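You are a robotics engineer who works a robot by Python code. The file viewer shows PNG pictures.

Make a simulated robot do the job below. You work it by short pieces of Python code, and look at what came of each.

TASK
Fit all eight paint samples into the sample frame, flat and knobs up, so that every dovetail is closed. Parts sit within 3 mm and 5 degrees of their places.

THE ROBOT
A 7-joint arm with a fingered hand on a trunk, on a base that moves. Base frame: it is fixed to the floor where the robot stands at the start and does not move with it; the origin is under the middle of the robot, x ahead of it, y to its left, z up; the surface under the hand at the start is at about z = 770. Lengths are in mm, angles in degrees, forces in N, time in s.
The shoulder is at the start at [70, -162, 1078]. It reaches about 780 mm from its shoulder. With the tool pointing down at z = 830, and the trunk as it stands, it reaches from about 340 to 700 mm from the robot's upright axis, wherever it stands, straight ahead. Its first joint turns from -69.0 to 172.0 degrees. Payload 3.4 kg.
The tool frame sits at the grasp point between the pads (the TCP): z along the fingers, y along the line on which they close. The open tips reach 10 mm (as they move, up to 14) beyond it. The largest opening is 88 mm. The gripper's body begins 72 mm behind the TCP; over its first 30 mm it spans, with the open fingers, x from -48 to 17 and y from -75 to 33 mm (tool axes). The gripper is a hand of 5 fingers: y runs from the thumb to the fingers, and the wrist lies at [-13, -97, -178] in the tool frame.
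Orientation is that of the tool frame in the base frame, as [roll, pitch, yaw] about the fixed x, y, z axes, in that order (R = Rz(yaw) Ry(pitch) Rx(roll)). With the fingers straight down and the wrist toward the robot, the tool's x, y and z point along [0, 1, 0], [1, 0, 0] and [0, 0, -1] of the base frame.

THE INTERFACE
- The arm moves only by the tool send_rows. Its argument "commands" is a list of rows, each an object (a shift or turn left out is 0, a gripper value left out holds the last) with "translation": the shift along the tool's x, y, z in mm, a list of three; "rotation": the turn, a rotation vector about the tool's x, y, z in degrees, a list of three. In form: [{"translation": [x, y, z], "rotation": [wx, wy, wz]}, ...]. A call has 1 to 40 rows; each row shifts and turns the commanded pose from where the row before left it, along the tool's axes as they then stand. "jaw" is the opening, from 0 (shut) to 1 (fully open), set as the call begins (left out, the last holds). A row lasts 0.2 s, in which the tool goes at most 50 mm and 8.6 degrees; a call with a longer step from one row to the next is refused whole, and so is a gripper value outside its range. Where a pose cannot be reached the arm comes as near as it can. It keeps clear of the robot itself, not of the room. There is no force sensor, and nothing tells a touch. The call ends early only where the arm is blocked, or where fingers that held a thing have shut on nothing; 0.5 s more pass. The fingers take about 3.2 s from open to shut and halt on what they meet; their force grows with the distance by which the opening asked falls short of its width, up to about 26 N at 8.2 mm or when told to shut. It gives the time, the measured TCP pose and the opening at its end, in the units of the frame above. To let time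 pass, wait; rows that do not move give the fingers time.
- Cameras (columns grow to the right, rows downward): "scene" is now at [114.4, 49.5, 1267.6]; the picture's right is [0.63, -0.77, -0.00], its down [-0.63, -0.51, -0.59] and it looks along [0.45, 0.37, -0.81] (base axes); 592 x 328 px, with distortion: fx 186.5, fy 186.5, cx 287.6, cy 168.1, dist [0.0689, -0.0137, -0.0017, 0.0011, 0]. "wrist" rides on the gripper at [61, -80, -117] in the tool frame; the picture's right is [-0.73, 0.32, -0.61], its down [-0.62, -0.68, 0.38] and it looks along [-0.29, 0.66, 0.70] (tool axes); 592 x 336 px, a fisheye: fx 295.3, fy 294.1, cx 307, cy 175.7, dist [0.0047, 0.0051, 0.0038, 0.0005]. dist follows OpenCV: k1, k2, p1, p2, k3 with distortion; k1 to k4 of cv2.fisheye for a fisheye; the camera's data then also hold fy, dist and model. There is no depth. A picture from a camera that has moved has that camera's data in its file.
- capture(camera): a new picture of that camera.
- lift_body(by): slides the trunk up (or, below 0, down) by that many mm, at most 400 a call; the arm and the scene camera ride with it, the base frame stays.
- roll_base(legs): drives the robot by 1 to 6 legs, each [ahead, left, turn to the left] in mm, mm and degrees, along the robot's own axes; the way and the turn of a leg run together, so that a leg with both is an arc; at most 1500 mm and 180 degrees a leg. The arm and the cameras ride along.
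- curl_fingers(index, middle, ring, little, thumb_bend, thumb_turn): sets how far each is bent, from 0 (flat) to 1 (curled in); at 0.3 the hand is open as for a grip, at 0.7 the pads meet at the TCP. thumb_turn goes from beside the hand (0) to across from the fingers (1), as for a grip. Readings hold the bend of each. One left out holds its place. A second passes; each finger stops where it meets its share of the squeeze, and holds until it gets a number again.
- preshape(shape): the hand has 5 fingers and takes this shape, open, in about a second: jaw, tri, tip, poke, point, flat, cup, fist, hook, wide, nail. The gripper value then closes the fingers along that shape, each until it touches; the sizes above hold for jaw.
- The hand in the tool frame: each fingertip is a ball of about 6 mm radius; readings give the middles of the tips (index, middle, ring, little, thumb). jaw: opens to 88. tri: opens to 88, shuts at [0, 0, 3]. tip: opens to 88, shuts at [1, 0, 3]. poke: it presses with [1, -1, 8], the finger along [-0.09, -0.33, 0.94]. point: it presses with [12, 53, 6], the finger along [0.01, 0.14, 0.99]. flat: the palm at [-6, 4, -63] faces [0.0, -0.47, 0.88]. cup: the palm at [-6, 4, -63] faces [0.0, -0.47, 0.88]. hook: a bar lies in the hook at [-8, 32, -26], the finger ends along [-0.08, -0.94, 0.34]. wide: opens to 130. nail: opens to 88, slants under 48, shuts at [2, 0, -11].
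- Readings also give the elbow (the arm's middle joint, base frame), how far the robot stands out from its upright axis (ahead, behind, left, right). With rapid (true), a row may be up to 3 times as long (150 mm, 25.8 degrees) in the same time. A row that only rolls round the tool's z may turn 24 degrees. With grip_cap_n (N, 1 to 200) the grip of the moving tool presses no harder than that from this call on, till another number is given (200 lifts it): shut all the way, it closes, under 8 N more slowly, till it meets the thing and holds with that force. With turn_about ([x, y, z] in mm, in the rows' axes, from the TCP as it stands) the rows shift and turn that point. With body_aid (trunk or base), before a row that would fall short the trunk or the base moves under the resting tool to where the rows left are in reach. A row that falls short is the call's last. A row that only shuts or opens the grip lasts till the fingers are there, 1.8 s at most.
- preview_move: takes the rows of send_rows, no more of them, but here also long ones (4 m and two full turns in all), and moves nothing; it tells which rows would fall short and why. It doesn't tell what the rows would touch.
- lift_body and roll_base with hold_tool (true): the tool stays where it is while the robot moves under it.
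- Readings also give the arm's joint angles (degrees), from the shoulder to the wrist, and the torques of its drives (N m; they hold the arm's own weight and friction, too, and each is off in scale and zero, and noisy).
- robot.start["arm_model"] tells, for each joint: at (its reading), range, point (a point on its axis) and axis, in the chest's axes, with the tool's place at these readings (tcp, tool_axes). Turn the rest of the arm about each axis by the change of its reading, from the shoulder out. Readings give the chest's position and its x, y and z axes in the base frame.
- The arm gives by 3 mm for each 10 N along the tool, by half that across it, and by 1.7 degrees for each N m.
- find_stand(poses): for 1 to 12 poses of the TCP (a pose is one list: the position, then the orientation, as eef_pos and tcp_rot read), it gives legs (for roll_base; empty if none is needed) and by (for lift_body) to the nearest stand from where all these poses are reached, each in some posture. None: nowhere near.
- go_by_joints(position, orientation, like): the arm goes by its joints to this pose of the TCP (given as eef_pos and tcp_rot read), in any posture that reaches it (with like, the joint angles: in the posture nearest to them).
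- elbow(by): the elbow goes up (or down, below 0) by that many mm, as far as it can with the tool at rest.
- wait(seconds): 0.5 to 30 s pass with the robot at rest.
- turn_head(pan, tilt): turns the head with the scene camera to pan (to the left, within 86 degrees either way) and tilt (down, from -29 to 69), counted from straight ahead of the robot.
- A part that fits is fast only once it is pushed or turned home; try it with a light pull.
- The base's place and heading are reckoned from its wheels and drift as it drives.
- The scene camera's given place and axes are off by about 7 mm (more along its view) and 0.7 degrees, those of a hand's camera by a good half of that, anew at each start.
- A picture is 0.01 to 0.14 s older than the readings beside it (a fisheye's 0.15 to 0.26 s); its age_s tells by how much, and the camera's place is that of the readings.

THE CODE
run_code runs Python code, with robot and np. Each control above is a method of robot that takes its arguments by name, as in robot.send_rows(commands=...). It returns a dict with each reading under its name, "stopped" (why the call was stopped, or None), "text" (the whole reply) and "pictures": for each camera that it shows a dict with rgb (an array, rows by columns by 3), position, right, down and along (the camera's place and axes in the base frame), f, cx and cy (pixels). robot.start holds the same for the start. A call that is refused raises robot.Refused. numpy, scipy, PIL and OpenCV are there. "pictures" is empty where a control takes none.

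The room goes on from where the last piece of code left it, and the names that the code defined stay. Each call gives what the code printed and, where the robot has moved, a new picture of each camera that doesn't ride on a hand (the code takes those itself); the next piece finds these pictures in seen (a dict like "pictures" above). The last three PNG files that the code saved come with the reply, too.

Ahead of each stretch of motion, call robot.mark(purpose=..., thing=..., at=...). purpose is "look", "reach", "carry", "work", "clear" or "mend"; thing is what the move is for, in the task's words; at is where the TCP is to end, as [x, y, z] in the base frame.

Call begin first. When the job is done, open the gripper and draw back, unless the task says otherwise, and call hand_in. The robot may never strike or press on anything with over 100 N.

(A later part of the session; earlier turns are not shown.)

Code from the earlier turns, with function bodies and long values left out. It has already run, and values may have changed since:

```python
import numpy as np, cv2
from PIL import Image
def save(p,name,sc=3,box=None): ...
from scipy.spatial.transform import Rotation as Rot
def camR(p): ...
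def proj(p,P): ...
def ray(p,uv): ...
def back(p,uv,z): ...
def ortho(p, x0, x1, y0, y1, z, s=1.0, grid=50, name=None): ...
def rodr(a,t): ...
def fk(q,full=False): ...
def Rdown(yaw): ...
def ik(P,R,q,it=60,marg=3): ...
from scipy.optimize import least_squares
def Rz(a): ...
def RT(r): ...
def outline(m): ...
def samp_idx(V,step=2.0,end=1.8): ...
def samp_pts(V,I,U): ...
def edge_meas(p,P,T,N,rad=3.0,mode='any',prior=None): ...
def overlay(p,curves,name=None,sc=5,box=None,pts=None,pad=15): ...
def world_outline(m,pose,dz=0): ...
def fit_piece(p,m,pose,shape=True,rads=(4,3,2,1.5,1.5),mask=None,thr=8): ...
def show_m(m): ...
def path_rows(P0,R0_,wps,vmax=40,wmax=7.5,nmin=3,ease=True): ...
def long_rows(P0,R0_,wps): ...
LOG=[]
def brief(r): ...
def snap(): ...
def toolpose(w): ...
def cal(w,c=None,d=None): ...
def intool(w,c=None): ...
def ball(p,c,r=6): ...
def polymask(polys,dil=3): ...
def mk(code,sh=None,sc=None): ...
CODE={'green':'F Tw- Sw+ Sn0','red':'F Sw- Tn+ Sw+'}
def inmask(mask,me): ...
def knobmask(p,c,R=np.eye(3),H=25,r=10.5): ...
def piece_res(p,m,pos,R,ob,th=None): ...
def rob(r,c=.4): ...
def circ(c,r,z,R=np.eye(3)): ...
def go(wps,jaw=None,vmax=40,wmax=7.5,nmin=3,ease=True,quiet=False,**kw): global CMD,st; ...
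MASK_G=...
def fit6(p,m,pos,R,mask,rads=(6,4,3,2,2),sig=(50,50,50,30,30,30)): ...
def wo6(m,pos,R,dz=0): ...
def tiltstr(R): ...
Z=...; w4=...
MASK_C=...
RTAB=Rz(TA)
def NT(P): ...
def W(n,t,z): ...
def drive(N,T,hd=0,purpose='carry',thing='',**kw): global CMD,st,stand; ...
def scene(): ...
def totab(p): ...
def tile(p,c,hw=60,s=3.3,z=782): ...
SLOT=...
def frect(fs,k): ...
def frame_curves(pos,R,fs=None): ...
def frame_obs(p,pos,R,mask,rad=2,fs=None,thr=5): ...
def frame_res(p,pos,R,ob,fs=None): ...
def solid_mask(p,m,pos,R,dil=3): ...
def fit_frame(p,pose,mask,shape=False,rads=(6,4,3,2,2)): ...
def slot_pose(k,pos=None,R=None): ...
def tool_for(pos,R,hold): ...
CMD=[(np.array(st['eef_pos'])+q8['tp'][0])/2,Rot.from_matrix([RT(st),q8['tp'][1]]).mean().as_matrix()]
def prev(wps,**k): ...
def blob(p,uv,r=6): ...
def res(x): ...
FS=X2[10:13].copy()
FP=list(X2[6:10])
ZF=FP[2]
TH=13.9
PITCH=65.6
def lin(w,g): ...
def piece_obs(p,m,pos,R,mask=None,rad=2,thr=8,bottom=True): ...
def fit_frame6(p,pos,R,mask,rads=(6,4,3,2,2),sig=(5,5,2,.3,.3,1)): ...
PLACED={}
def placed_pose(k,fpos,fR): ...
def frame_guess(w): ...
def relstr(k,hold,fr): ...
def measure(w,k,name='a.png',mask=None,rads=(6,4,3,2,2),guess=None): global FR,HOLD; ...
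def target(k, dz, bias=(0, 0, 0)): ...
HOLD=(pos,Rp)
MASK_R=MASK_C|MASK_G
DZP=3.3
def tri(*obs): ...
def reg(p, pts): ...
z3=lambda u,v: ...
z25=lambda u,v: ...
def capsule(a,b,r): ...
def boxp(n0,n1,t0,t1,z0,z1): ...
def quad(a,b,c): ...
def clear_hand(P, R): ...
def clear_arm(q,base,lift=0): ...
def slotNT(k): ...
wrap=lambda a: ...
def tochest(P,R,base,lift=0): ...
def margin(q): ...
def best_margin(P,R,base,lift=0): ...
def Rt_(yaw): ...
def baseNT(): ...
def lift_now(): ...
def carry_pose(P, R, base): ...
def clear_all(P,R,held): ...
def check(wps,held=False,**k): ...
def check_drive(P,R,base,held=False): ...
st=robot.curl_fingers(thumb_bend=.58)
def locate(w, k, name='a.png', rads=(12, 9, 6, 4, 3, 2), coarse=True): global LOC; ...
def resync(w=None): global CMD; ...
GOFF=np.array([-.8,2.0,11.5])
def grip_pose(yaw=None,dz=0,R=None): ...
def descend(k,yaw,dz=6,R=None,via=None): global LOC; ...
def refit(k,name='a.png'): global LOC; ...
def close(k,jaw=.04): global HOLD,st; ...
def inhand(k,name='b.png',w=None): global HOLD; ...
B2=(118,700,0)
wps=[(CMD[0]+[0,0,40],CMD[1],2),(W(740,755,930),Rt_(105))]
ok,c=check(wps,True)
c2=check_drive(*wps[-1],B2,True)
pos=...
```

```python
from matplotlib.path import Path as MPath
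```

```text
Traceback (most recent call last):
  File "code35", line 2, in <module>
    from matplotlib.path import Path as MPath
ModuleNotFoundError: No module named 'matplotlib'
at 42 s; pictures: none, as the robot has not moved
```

```python
def slab_mask(p,m,pos,R,depth,dil):
    A=proj(p,densify(wo6(m,pos,R))); B=proj(p,densify(wo6(m,pos,R,-depth))); k=np.zeros(p['rgb'].shape[:2],np.uint8)
    for P in [A,B]+[np.array([A[i-1],A[i],B[i],B[i-1]]) for i in range(len(A))]: cv2.fillPoly(k,[P.round().astype(np.int32)],1)
    return (cv2.dilate(k,np.ones((2*dil+1,)*2,np.uint8))>0)|knobmask(p,pos,R,22,9.5)
def densify(C): return np.concatenate([np.linspace(C[i],C[(i+1)%len(C)],3,endpoint=False) for i in range(len(C))])
def placed_obs(p,j,fr,mask,rad,xya=None):
    m=mk(CODE[j]); x,y,a=PLACED[j] if xya is None else xya; pos=fr[0]+fr[1]@np.array([x,y,DZP]); R=fr[1]@Rz(a)
    V=outline(m); I,U=samp_idx(V,2.5); P,T,N=samp_pts(V,I,U); Pw=P@R.T+pos
    O=(P+3*N)@Rz(a).T+[x,y,0]; nb=(np.abs(O[:,0])>FS[0])|(np.abs(O[:,1])>FS[1])
    for i,(xi,yi,ai) in PLACED.items():
        if i!=j:
            C=(outline(mk(CODE[i]))@Rz(ai)[:2,:2].T+[xi,yi]).astype(np.float32); nb|=np.array([cv2.pointPolygonTest(C,(float(o[0]),float(o[1])),False)>0 for o in O])
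    m1,n,g1=edge_meas(p,Pw,T@R.T,N@R.T,rad,'dark'); m2,n,g2=edge_meas(p,Pw,T@R.T,N@R.T,rad)
    me=np.where(nb[:,None],m1,m2); g=np.where(nb,g1,g2); wid=((proj(p,Pw-TH*R[:,2])-proj(p,Pw))*n).sum(1)
    ok=(g>5)&~inmask(mask,me)&(nb|(wid<.6)|(wid>2))&(np.hypot(me[:,0]-307,me[:,1]-176)<322)
    return I[ok],U[ok],np.zeros(ok.sum()),me[ok],n[ok]
def fit_placed(q,j,fr,mask,rads=(4,3,2,2)):
    x0=np.array(PLACED[j],float); x=x0.copy()
    for rad in rads:
        ob=placed_obs(q,j,fr,mask,rad,x)
        if len(ob[0])<15: return None
        o=least_squares(lambda x:np.r_[rob(piece_res(q,mk(CODE[j]),fr[0]+fr[1]@np.array([x[0],x[1],DZP]),fr[1]@Rz(x[2]),ob),max(.5,rad/4))/.6,(x-x0)/1.],x); x=o.x
    return x,len(ob[0]),np.median(np.abs(o.fun))*.6
def offs(j,x): return np.round([x[0]-SLOT[j][0]*PITCH,x[1]-SLOT[j][1]*PITCH,wrap(x[2]-SLOT[j][2])],2)
def see_frame(w,base_mask,guess=None,rads=(6,4,3,2,2),sig=(5,5,1.5,.25,.25,1),skip=None,report=True,upd=False):
    global FR,FOB,FP,SEEN
    q=intool(lin(w,1.8)); g0=guess or frame_guess(w); g=g0; x=np.zeros(6)
    un=lambda x:(g0[0]+x[:3],Rot.from_rotvec(x[3:],degrees=True).as_matrix()@g0[1])
    for rad in rads:
        mm=base_mask.copy()
        for j in PLACED:
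            if j!=skip: mm|=slab_mask(q,mk(CODE[j]),*placed_pose(j,*un(x)),DZP,2)
        FOB=frame_obs(q,*un(x),mm,rad,thr=3)
        o=least_squares(lambda x:np.r_[rob(frame_res(q,*un(x),FOB),max(.5,rad/4))/.6,x/np.array(sig)],x); x=o.x
    FR=un(x); sd=np.sqrt(np.diag(np.linalg.inv(o.jac.T@o.jac)))
    P,R=cal(w)['tp']; X=P+R@FR[0]; FP=[X[0],X[1],ZF,np.degrees(np.arctan2(*(R@FR[1])[[1,0],0]))]
    print(' frame n',len(FOB[0][0]),len(FOB[1][0]),'e %.2f'%(np.median(np.abs(o.fun))*.6),'dx',x.round(1),'sd',sd.round(2),'NT',NT(X).round(1))
    SEEN={}
    if report:
        mm=base_mask.copy()
        for j in PLACED: mm|=knobmask(q,*placed_pose(j,*FR),22,9.5)
        for j in PLACED:
            r=fit_placed(q,j,FR,mm) if j!=skip else None
            if r:
                print('   ',j,offs(j,r[0]),'was',offs(j,PLACED[j]),r[1],round(r[2],2)); SEEN[j]=r
        if upd:
            for j,r in SEEN.items():
                if r[1]>45: PLACED[j]=tuple(r[0])
def draw(w,k=None,name='a.png',extra=[]):
    cs=frame_curves(*FR)+([wo6(mk(CODE[k]),*HOLD),wo6(mk(CODE[k]),*slot_pose(k,*FR))] if k else [])+extra
    overlay(intool(w),cs,name,3,(0,0,450,336),pts=np.r_[FOB[0][2],FOB[1][2]])
def measure(w,k,name='a.png',mask=None,rads=(8,6,4,3,2,2),guess=None):
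    global HOLD
    mask=MASK_C if mask is None else mask; m=mk(CODE[k]); q=intool(lin(w,1.8))
    pos,Rp,e,ob=fit6(q,m,*HOLD,mask); HOLD=(pos,Rp)
    see_frame(w,mask|solid_mask(q,m,*HOLD),guess,rads,skip=k); d,a=relstr(k,HOLD,FR)
    print('hold',pos.round(2),tiltstr(Rp),round(e,2),'| OFF',d.round(2),'rot',a.round(2))
    if name: draw(w,k,name)
    return d,a
MASK_C=MASK_C|polymask([[(600,500),(620,540),(650,550),(690,538),(795,490),(700,480)]])
w=LOG[-1]; see_frame(w,MASK_C|solid_mask(intool(w),mk(CODE['white']),*HOLD),rads=(12,9,6,4,3,2,2),sig=(10,10,1.5,.25,.25,1)); draw(w)
Pt,Rt=tool_for(*slot_pose('white'),HOLD); print(NT(Pt),Rot.from_matrix(RTAB.T@Rt).as_euler('xyz',degrees=True))
wps=[(W(570,630,905),Rt_(120)),(Pt+[0,0,26],Rt)]; check(wps,True)
```

```text
frame n 71 81 e 0.03 dx [ 2.5 -0.5  0.7  0.  -0.  -0.2] sd [0.66 0.28 1.17 0.24 0.24 0.06] NT [537.9 590.3 787.9]
    green [-1.54 -2.17 -0.3 ] was [-0.6  -0.64 -0.2 ] 28 0.34
[499.68096414 686.34754628 802.17836459] [176.40361197   0.69125525 141.52842515]
clear 24yr 27yr 41yr 64yr 91yr 114yr 119rb 103rb 98rb
every row is in reach
at 42 s; pictures: scene, a.png
```

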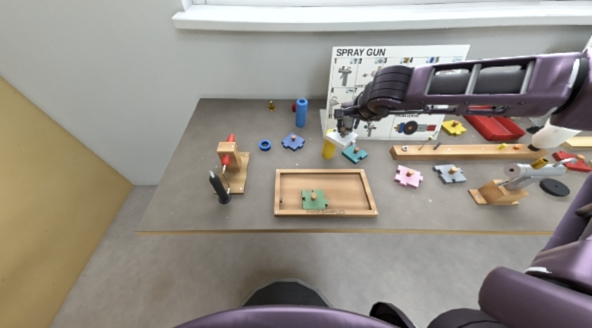

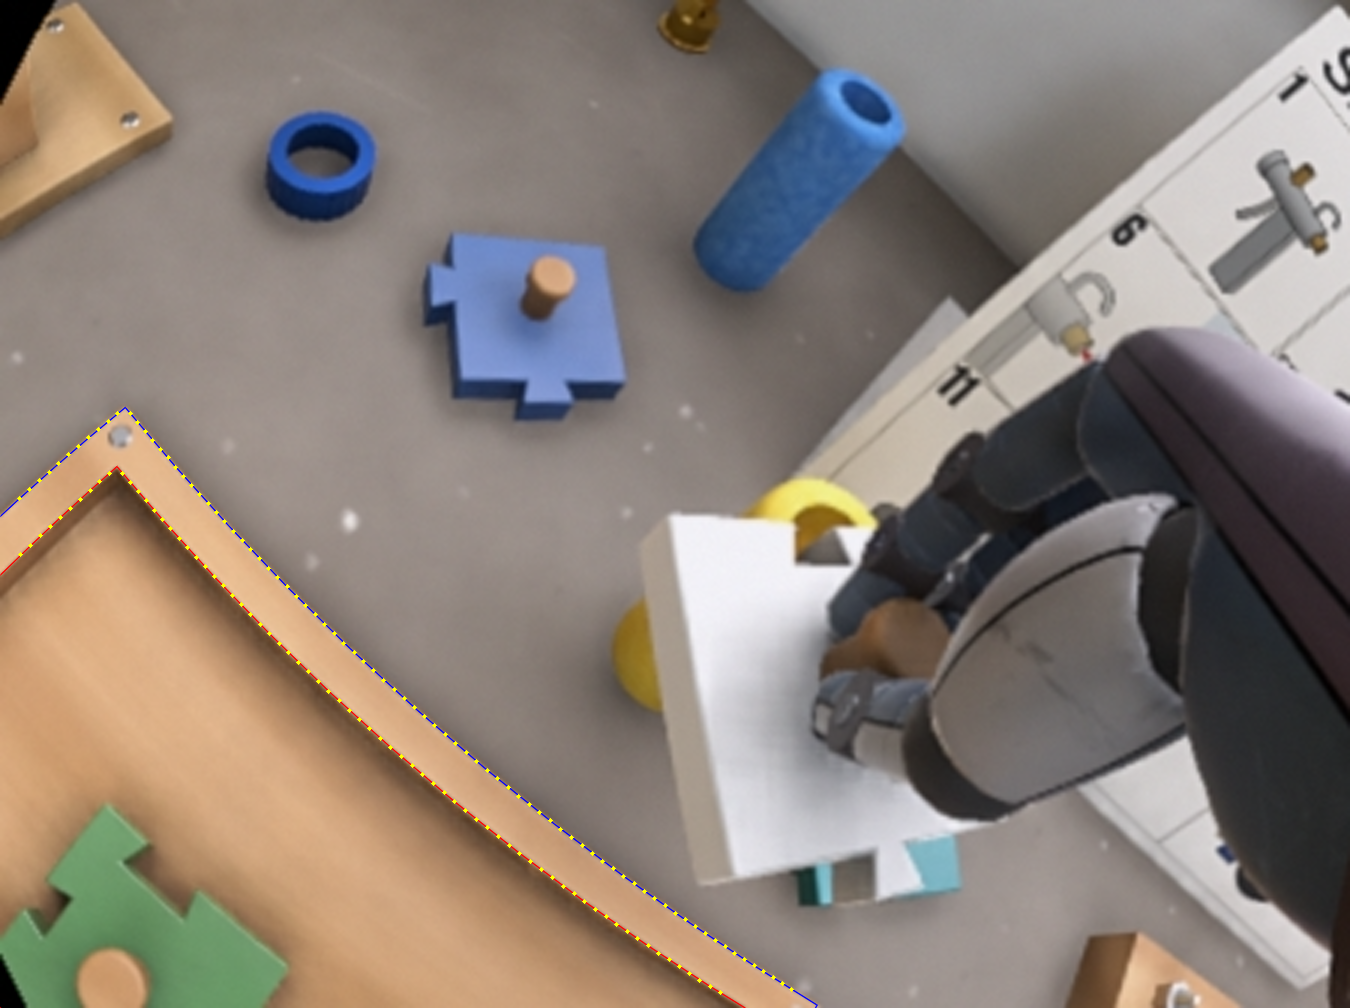

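```python
robot.mark(purpose='carry',thing='white paint sample',at=Pt.round(1).tolist())
go([(W(575,625,915),Rt_(120)),(Pt+[0,0,52],Rt),(Pt+[0,0,24],Rt,1.3)])
measure(snap(),'white');
```

```text
{'stopped': None, 't': 44.5, 'eef_pos': [313.2, 790.5, 826.1], 'tcp_rot': [176.3, 0.5, 155.7], 'finger_gap': 9.8, 'joint angles': [98.8, 40.2, -120.8, 135.5, -145.1, 45.0, -110.8], 'robot x, y, heading': [-59.0, 702.4, 15.0], 'chest position': [-58.3, 702.5, 1078.9]}
  read-cmd [ 1.3  0.9 -0.1] [ 0.17  0.13 -0.33]
 frame n 33 47 e 0.17 dx [ 0.9  0.6 -0.5 -0.  -0.1 -0.3] sd [0.18 0.56 0.57 0.22 0.22 0.18] NT [537.5 591.3 789.1]
    green [-1.08 -0.68 -0.85] was [-0.6  -0.64 -0.2 ] 25 0.28
hold [-1.5   1.76 10.47] tilt [0.51 3.02] yaw 38.73 0.18 | OFF [ 1.18 -0.56 24.02] rot [-0.02 -1.09 -1.87]
at 45 s; pictures: scene, a.png
```

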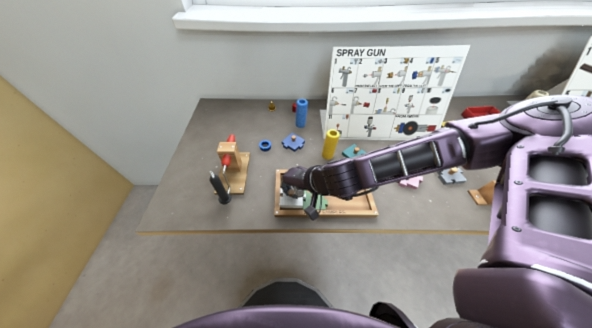

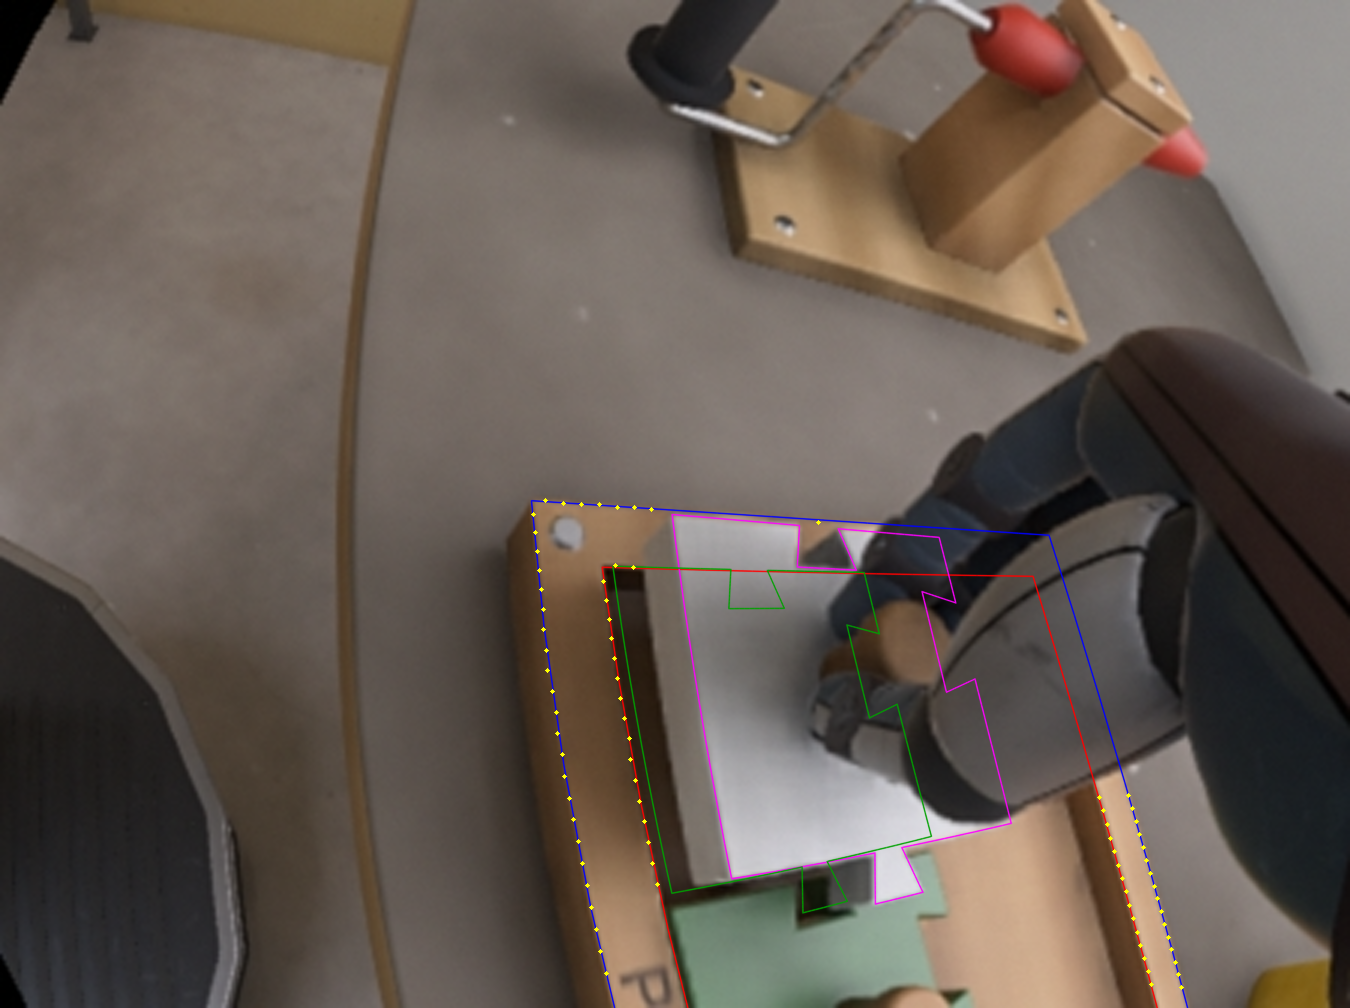

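```python
def step(k,dz,bias=(0,0,0),name='a.png',**kw):
    P0,R0_=CMD[0].copy(),CMD[1].copy()
    go([target(k,dz,bias)],vmax=5,nmin=2,ease=False,**kw)
    g=(CMD[1].T@(P0+R0_@FR[0]-CMD[0]),CMD[1].T@R0_@FR[1])
    w=snap(); g2=frame_guess(w); g=((g[0]*2+g2[0])/3,Rot.from_matrix([g[1],g2[1]]).mean().as_matrix())
    return measure(w,k,name,rads=(5,4,3,2,2),guess=g)
step('white',16.5,(-.1,-.3,-.1))
Image.fromarray(overlay(intool(LOG[-1]),[],None,7,(170,150,350,336))).save('b.png')
```

```text
{'stopped': None, 't': 45.4, 'eef_pos': [310.6, 791.4, 817.5], 'tcp_rot': [177.2, 0.0, 157.5], 'finger_gap': 9.8, 'joint angles': [98.5, 39.7, -121.8, 134.2, -144.2, 42.8, -112.8], 'robot x, y, heading': [-59.0, 702.4, 15.0], 'chest position': [-58.3, 702.5, 1078.9]}
  read-cmd [-0.3  2.  -1.2] [-0.15 -0.11 -0.29]
 frame n 16 57 e 0.15 dx [0.6 0.7 0.9 0.1 0.1 0.2] sd [0.2  0.51 0.52 0.2  0.23 0.15] NT [537.4 593.1 787.7]
    green [-1.03 -1.83 -0.48] was [-0.6  -0.64 -0.2 ] 30 0.25
hold [ 1.61 -0.58 12.36] tilt [-10.58  10.83] yaw 39.11 0.22 | OFF [-4.25 -0.54 14.79] rot [ 0.63 13.39  0.89]
at 45 s; pictures: scene, a.png, b.png
```

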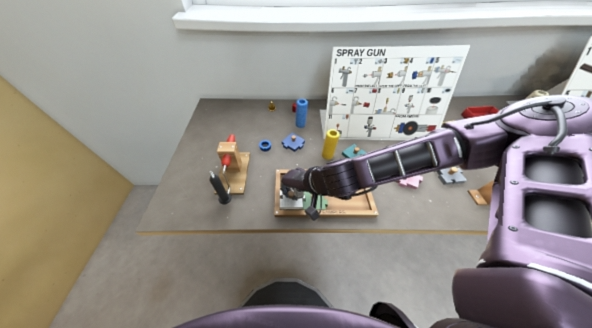

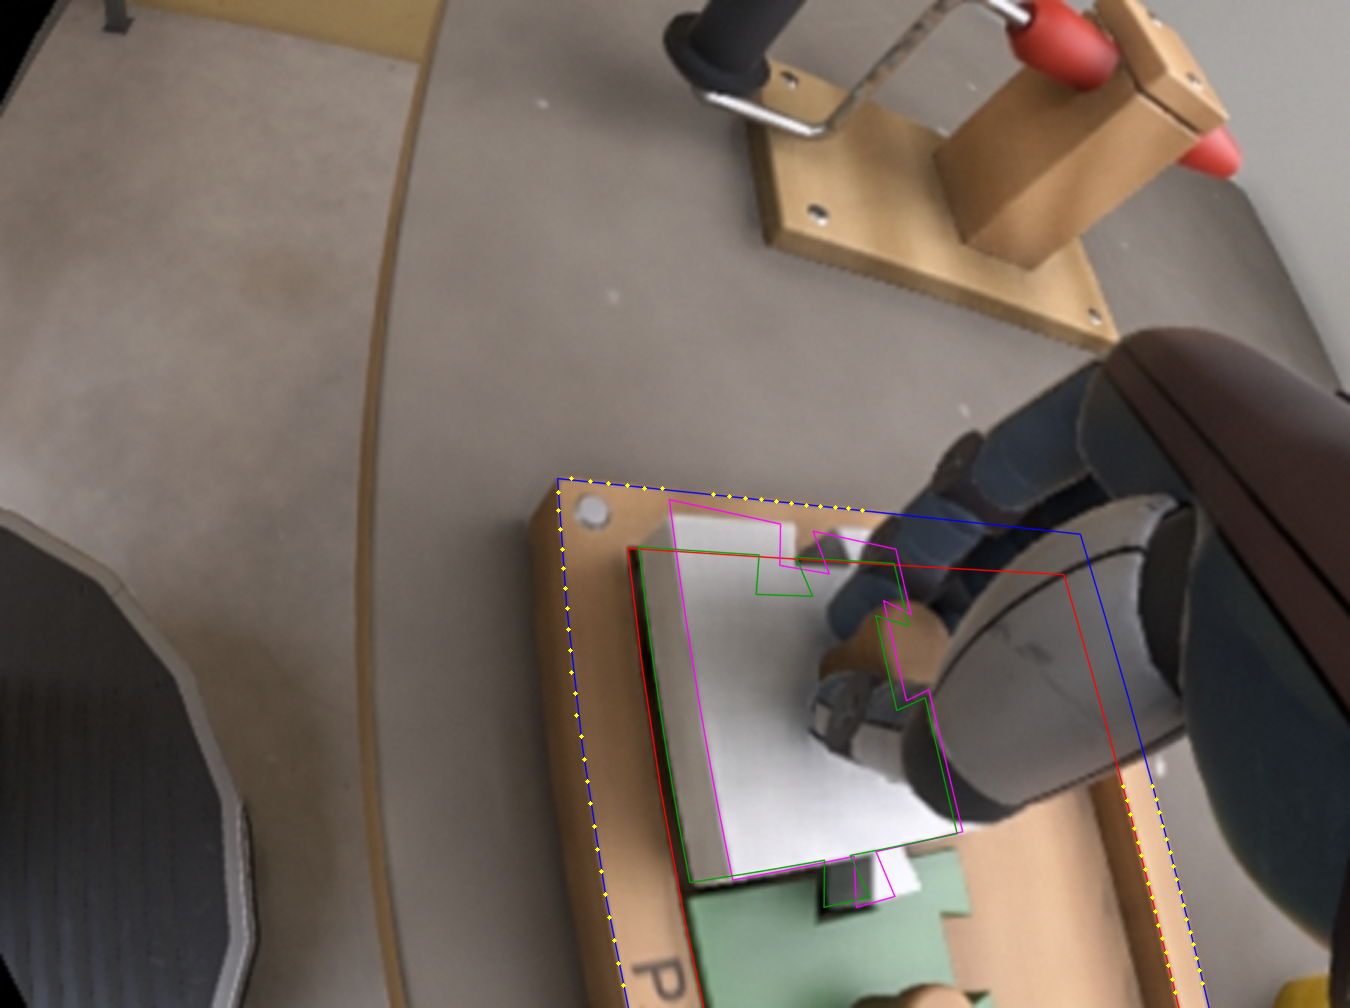

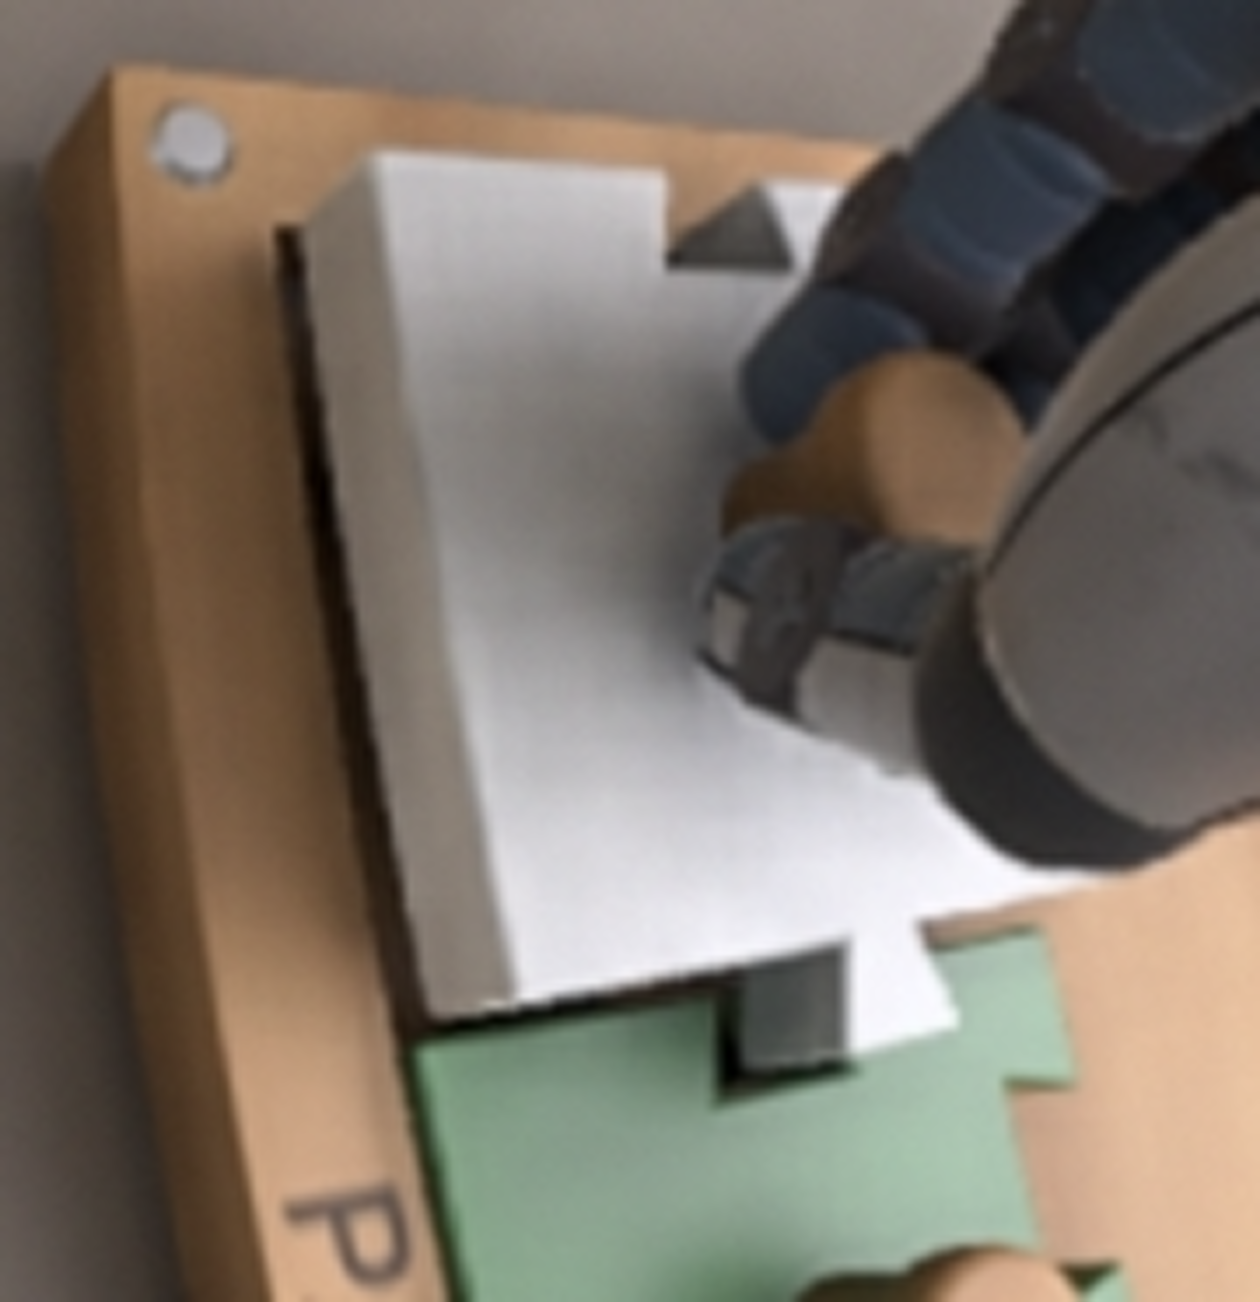

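```python
def fit_hold(w,k,h0,mask,wide=False):
    m=mk(CODE[k]); q=intool(lin(w,1.8)); best=None; rng=np.random.default_rng(0)
    for i in range(10 if wide else 5):
        s_=(2.5 if wide else 1)*(i>0); h=(h0[0]+rng.normal(0,.6*s_,3),Rot.from_rotvec(rng.normal(0,1.5*s_,3),degrees=True).as_matrix()@h0[1])
        pos,Rp,e,ob=fit6(q,m,*h,mask,(4,3,2),sig=(1,1,1,2,2,2))
        r=piece_res(q,m,pos,Rp,ob); sc=np.exp(-(r/.6)**2).sum()-.05*np.sum((pos-h0[0])**2)
        if best is None or sc>best[0]: best=(sc,pos,Rp)
    return fit6(q,m,best[1],best[2],mask,(2,1.6),sig=(2,2,2,4,4,4))
def measure(w,k,name='a.png',mask=None,rads=(8,6,4,3,2,2),guess=None,wide=False):
    global HOLD,HOB
    mask=MASK_C if mask is None else mask; m=mk(CODE[k]); q=intool(lin(w,1.8))
    pos,Rp,e,HOB=fit_hold(w,k,HOLD,mask,wide); HOLD=(pos,Rp)
    see_frame(w,mask|solid_mask(q,m,*HOLD,2),guess,rads,skip=k); d,a=relstr(k,HOLD,FR)
    print('hold',pos.round(2),tiltstr(Rp),round(e,2),len(HOB[0]),'| OFF',d.round(2),'rot',a.round(2))
    w['FR']=FR; w['HOLD']=HOLD; w['k']=k
    if name:
        draw(w,k,name); overlay(intool(w),[],'b.png',6,(170,130,370,336),pts=HOB[3])
    return d,a
Rh=Rdown(0)@Rz(38.73); v=np.radians([.51,3.02]); v=np.r_[v,-np.sqrt(1-v@v)]; Rh=Rot.from_rotvec(np.cross([0,0,-1],v)).as_matrix()@Rh
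HOLD=(np.array([-1.5,1.76,10.47]),Rh); print(tiltstr(Rh))
measure(LOG[-2],'white',None); measure(LOG[-1],'white');
```

```text
tilt [0.51 3.02] yaw 38.70
 frame n 33 48 e 0.17 dx [-1.2 -1.2 -0.5 -0.  -0.1 -0.2] sd [0.18 0.56 0.57 0.22 0.22 0.18] NT [537.6 591.4 789. ]
    green [-1.09 -0.79 -0.88] was [-0.6  -0.64 -0.2 ] 26 0.29
hold [-1.5   1.76 10.47] tilt [0.51 3.02] yaw 38.73 0.18 85 | OFF [ 1.17 -0.62 24.08] rot [-0.04 -1.07 -1.9 ]
 frame n 32 59 e 0.20 dx [ 1.1  1.2  1.   0.1 -0.1  0.1] sd [0.19 0.49 0.51 0.2  0.22 0.15] NT [537.5 593.1 787.6]
    green [-1.16 -1.8  -0.66] was [-0.6  -0.64 -0.2 ] 37 0.2
hold [-1.33  1.99 10.91] tilt [-0.54  2.72] yaw 39.70 0.13 84 | OFF [-0.27 -0.33 16.31] rot [0.52 0.33 0.93]
at 45 s; pictures: a.png, b.png
```

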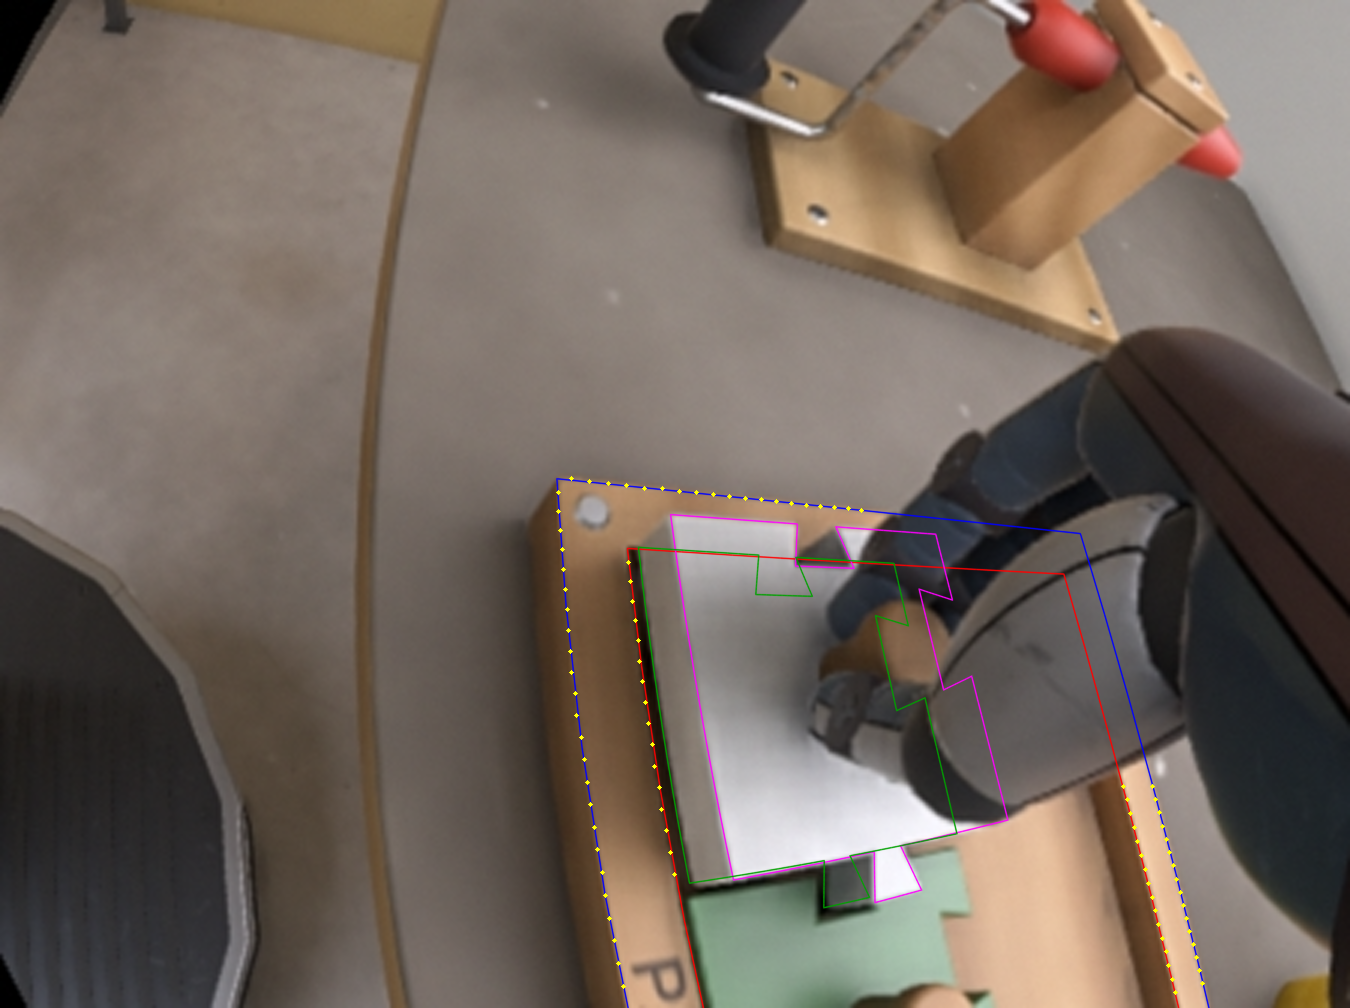

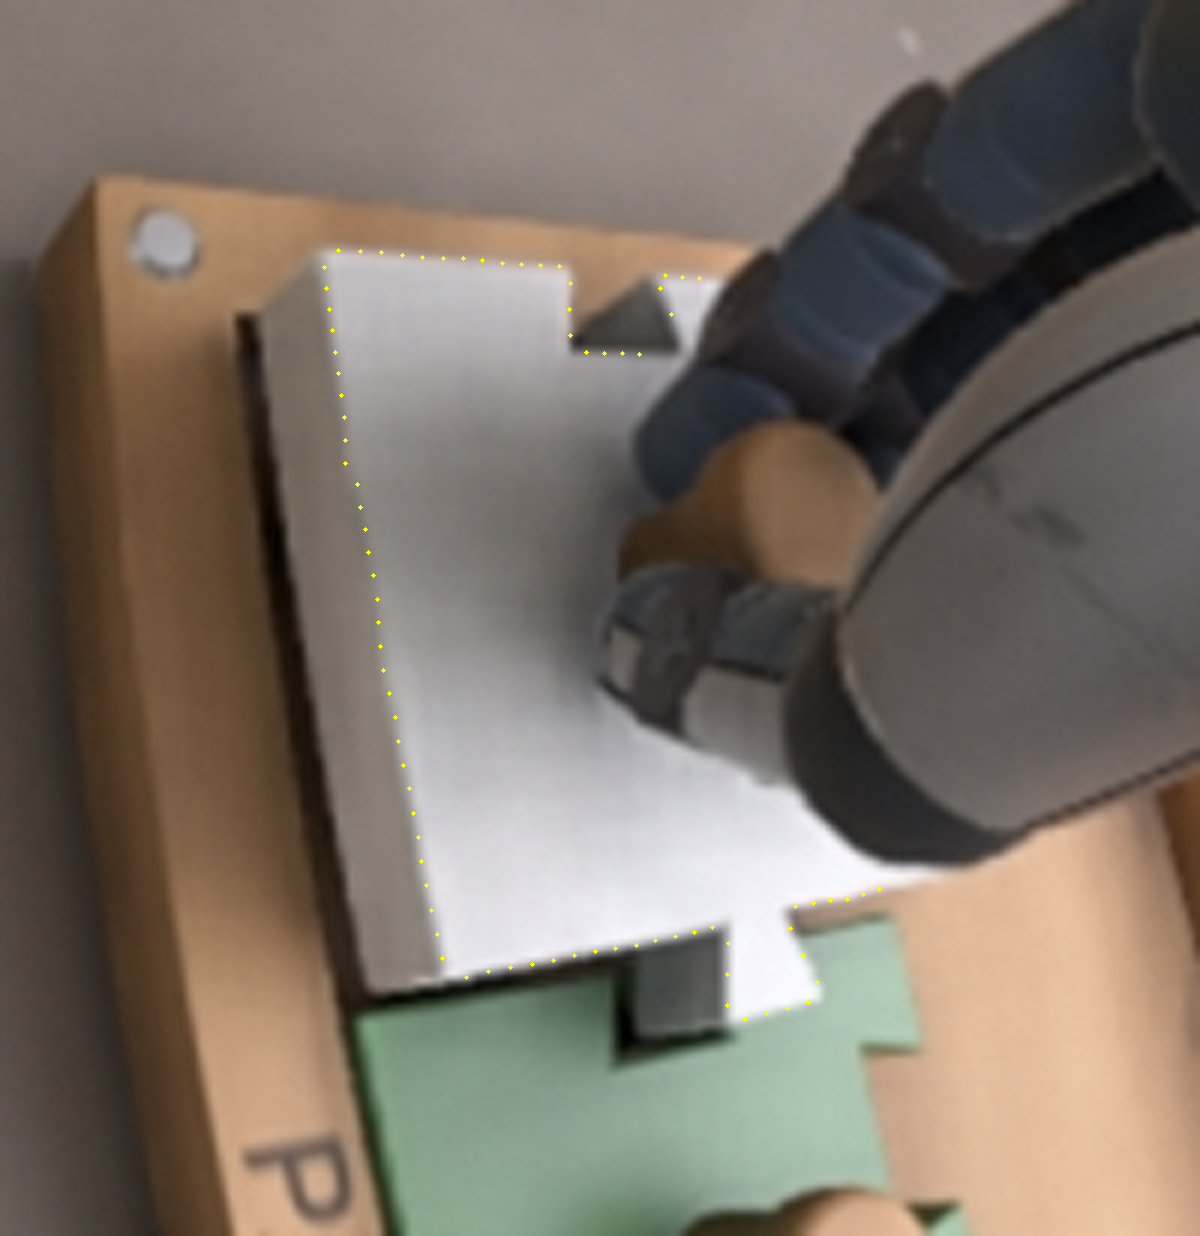

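```python
PLACED['green']=(SLOT['green'][0]*PITCH-1.0,SLOT['green'][1]*PITCH-1.6,179.5)
def insert(k,bias=(0,0,0),end=1.0,bias2=None):
    P0,R0_=CMD[0].copy(),CMD[1].copy(); d,_=relstr(k,HOLD,FR)
    go([target(k,min(d[2]-1,15.3),bias)+(1.2,),target(k,end,bias2 or bias)+(4,)],vmax=5,ease=False)
    g=(CMD[1].T@(P0+R0_@FR[0]-CMD[0]),CMD[1].T@R0_@FR[1])
    w=snap(); g2=frame_guess(w); g=((g[0]+g2[0])/2,Rot.from_matrix([g[1],g2[1]]).mean().as_matrix())
    return measure(w,k,rads=(6,4,3,2,2),guess=g)
insert('white',(-.3,-.5,-.2));
```

```text
{'stopped': None, 't': 47.0, 'eef_pos': [310.8, 789.4, 803.8], 'tcp_rot': [177.2, 0.6, 156.8], 'finger_gap': 9.8, 'joint angles': [92.5, 40.8, -118.0, 133.6, -146.0, 46.1, -115.3], 'robot x, y, heading': [-58.9, 702.4, 15.0], 'chest position': [-59.4, 702.8, 1079.3]}
  read-cmd [0.  0.  0.4] [ 0.02 -0.2   0.13]
 frame n 18 60 e 0.13 dx [-0.6 -0.3  0.8  0.1  0.1  0.3] sd [0.19 0.53 0.5  0.19 0.22 0.14] NT [538.6 591.7 788.4]
    green [-0.97 -1.51 -0.28] was [-1.  -1.6 -0.5] 33 0.18
hold [-1.26  2.05 10.72] tilt [0.37 2.5 ] yaw 39.37 0.16 104 | OFF [-0.68 -0.95  2.63] rot [-0.33 -1.05 -0.12]
at 47 s; pictures: scene, a.png, b.png
```

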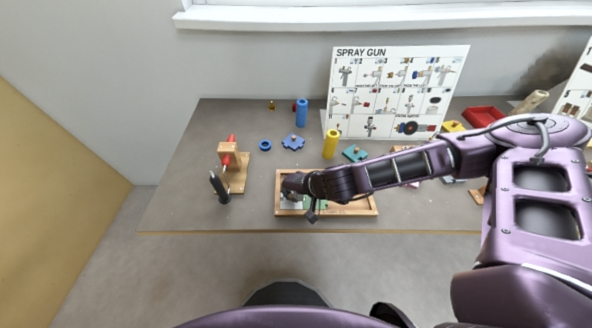

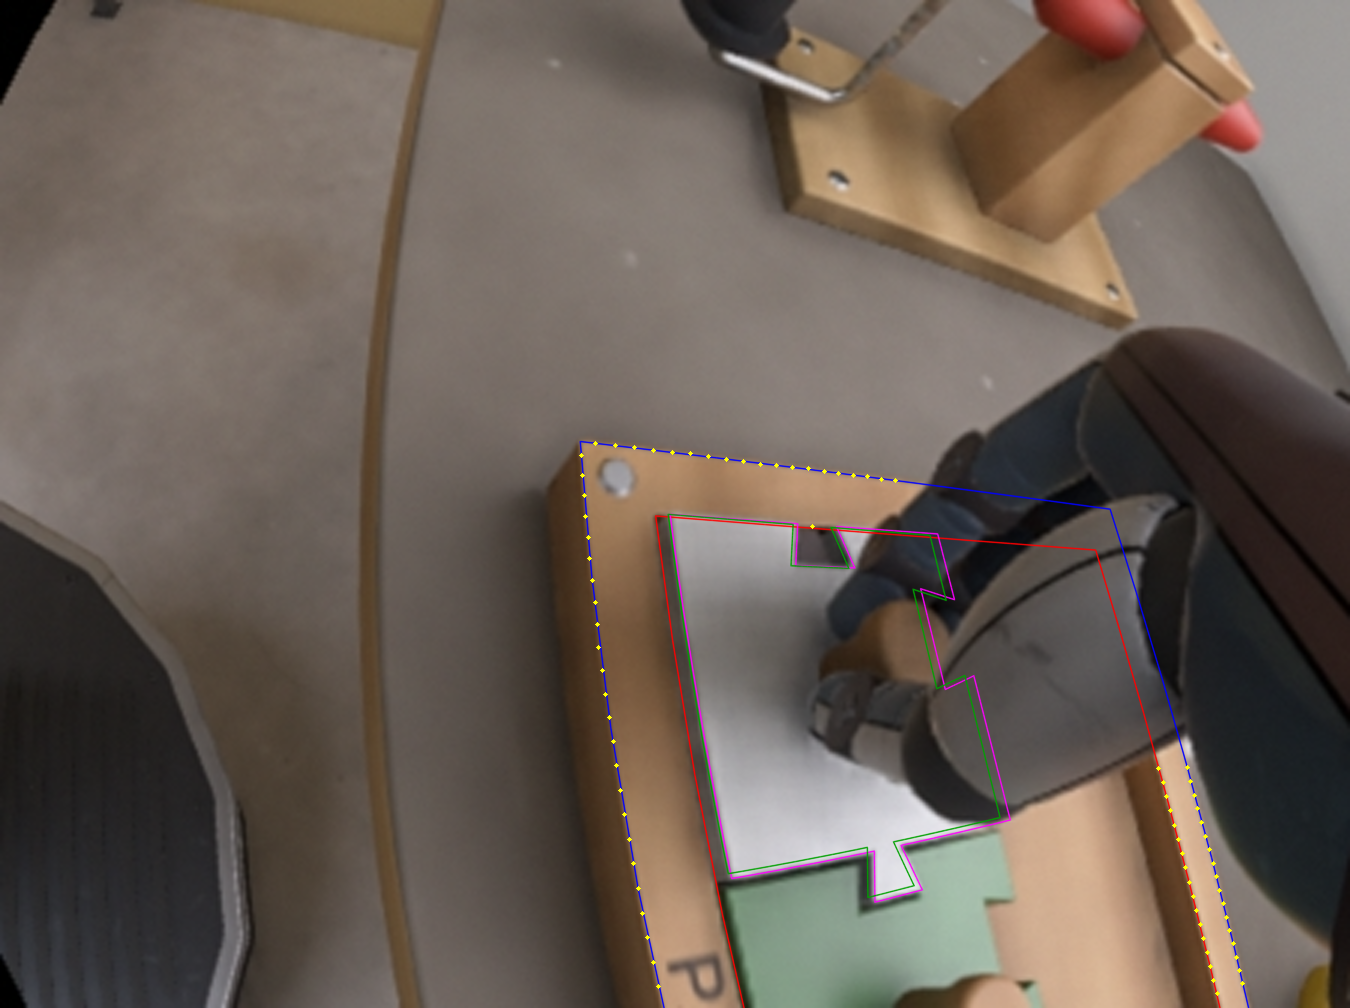

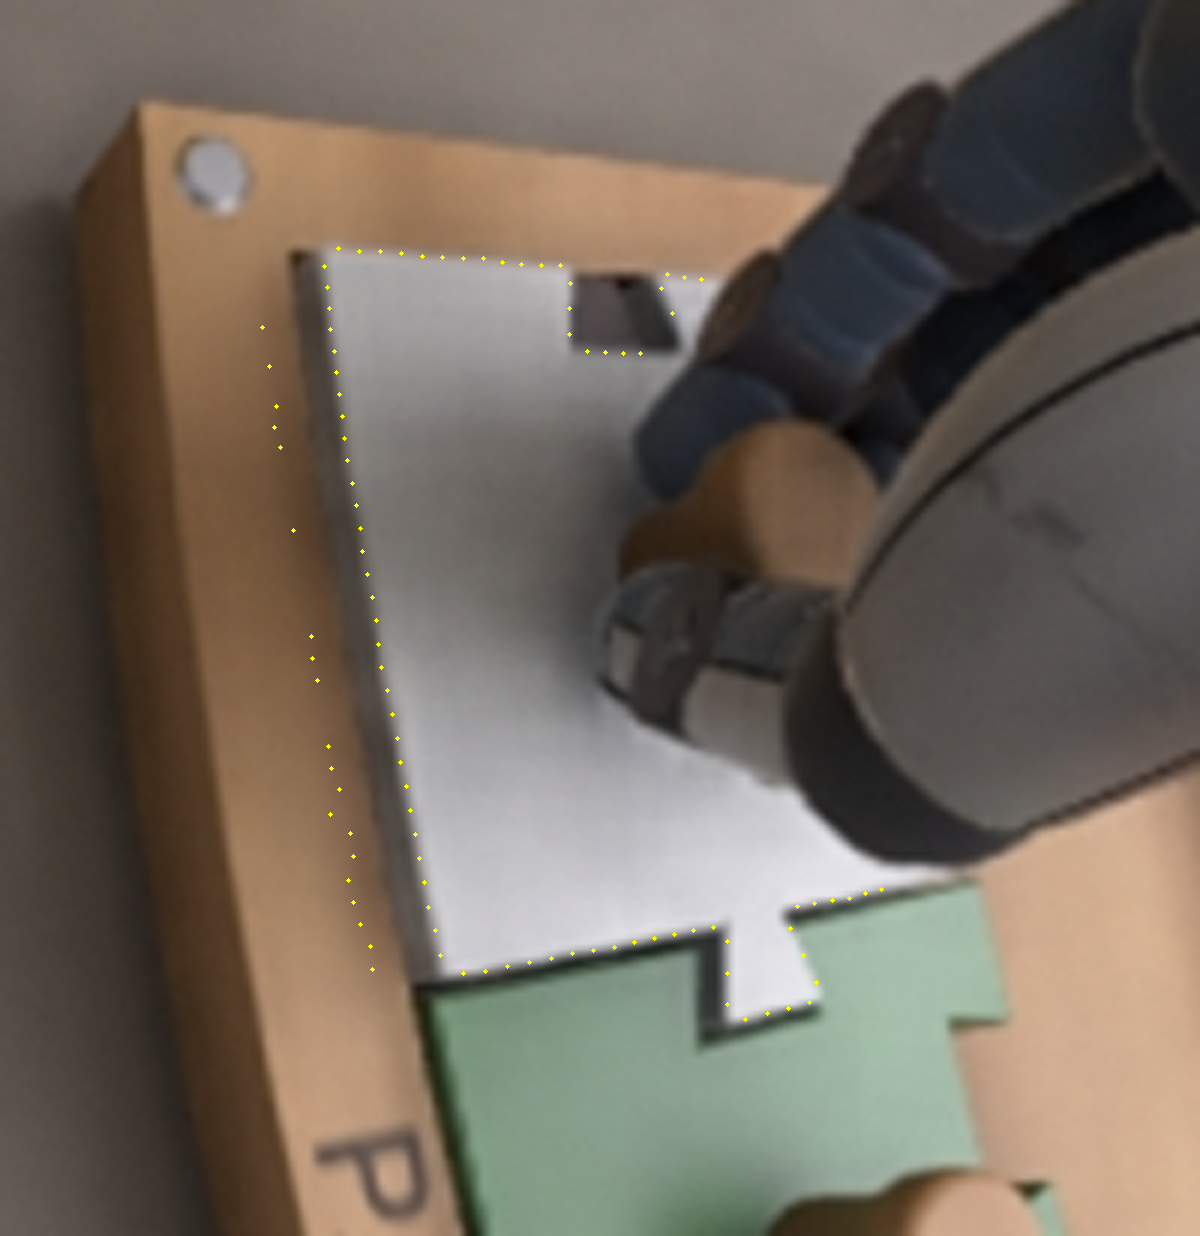

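```python
_po=piece_obs; BOTTOM=True
def piece_obs(p,m,pos,R,mask=None,rad=2,thr=8,bottom=True): return _po(p,m,pos,R,mask,rad,thr,BOTTOM)
def release(k,jaw=.3):
    global st
    robot.mark(purpose='clear',thing=k+' paint sample',at=(CMD[0]+[0,0,35]).round(1).tolist())
    st=robot.send_rows(commands=[Z],jaw=jaw); print(st['t'],st['finger_gap'],st['bend'])
    d,a=measure(snap(),k,mask=MASK_R|MASK_C,guess=FR,rads=(4,3,2,2),wide=True)
    PLACED[k]=(SLOT[k][0]*PITCH+d[0],SLOT[k][1]*PITCH+d[1],SLOT[k][2]+a[2])
BOTTOM=False
d,a=step('white',.5,(-.3,-.4,0),None)
if d[2]<1.8: release('white')
```

```text
{'stopped': None, 't': 47.9, 'eef_pos': [311.3, 790.6, 803.2], 'tcp_rot': [177.3, -0.6, 156.8], 'finger_gap': 9.6, 'joint angles': [92.5, 41.0, -118.2, 132.9, -144.9, 44.5, -115.7], 'robot x, y, heading': [-58.9, 702.4, 15.0], 'chest position': [-59.6, 702.7, 1079.2]}
  read-cmd [0.1 0.6 1.9] [ 0.38 -0.15  0.01]
 frame n 19 48 e 0.10 dx [-0.   0.2 -0.7  0.  -0.  -0.1] sd [0.2  0.54 0.5  0.2  0.23 0.14] NT [537.3 592.  788.9]
    green [-0.89 -1.41 -0.52] was [-1.  -1.6 -0.5] 30 0.19
hold [-1.9   1.76 10.76] tilt [0.74 2.66] yaw 38.95 0.1 84 | OFF [-0.63 -1.01 -0.2 ] rot [-0.15 -0.18 -0.53]
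49.3 29.9 [0.58, 0.58, 0.58, 0.58, 0.55, 1.0]
 frame n 17 48 e 0.10 dx [-0.6 -0.9 -0.1  0.   0.  -0. ] sd [0.2  0.54 0.5  0.21 0.22 0.15] NT [538.6 592.9 789.6]
    green [-0.84 -1.23 -0.28] was [-1.  -1.6 -0.5] 29 0.15
hold [-2.52  0.99 11.01] tilt [0.59 2.4 ] yaw 39.10 0.1 71 | OFF [-0.48 -0.95 -0.49] rot [ 0.15 -0.24 -0.4 ]
at 49 s; pictures: scene, a.png, b.png
```

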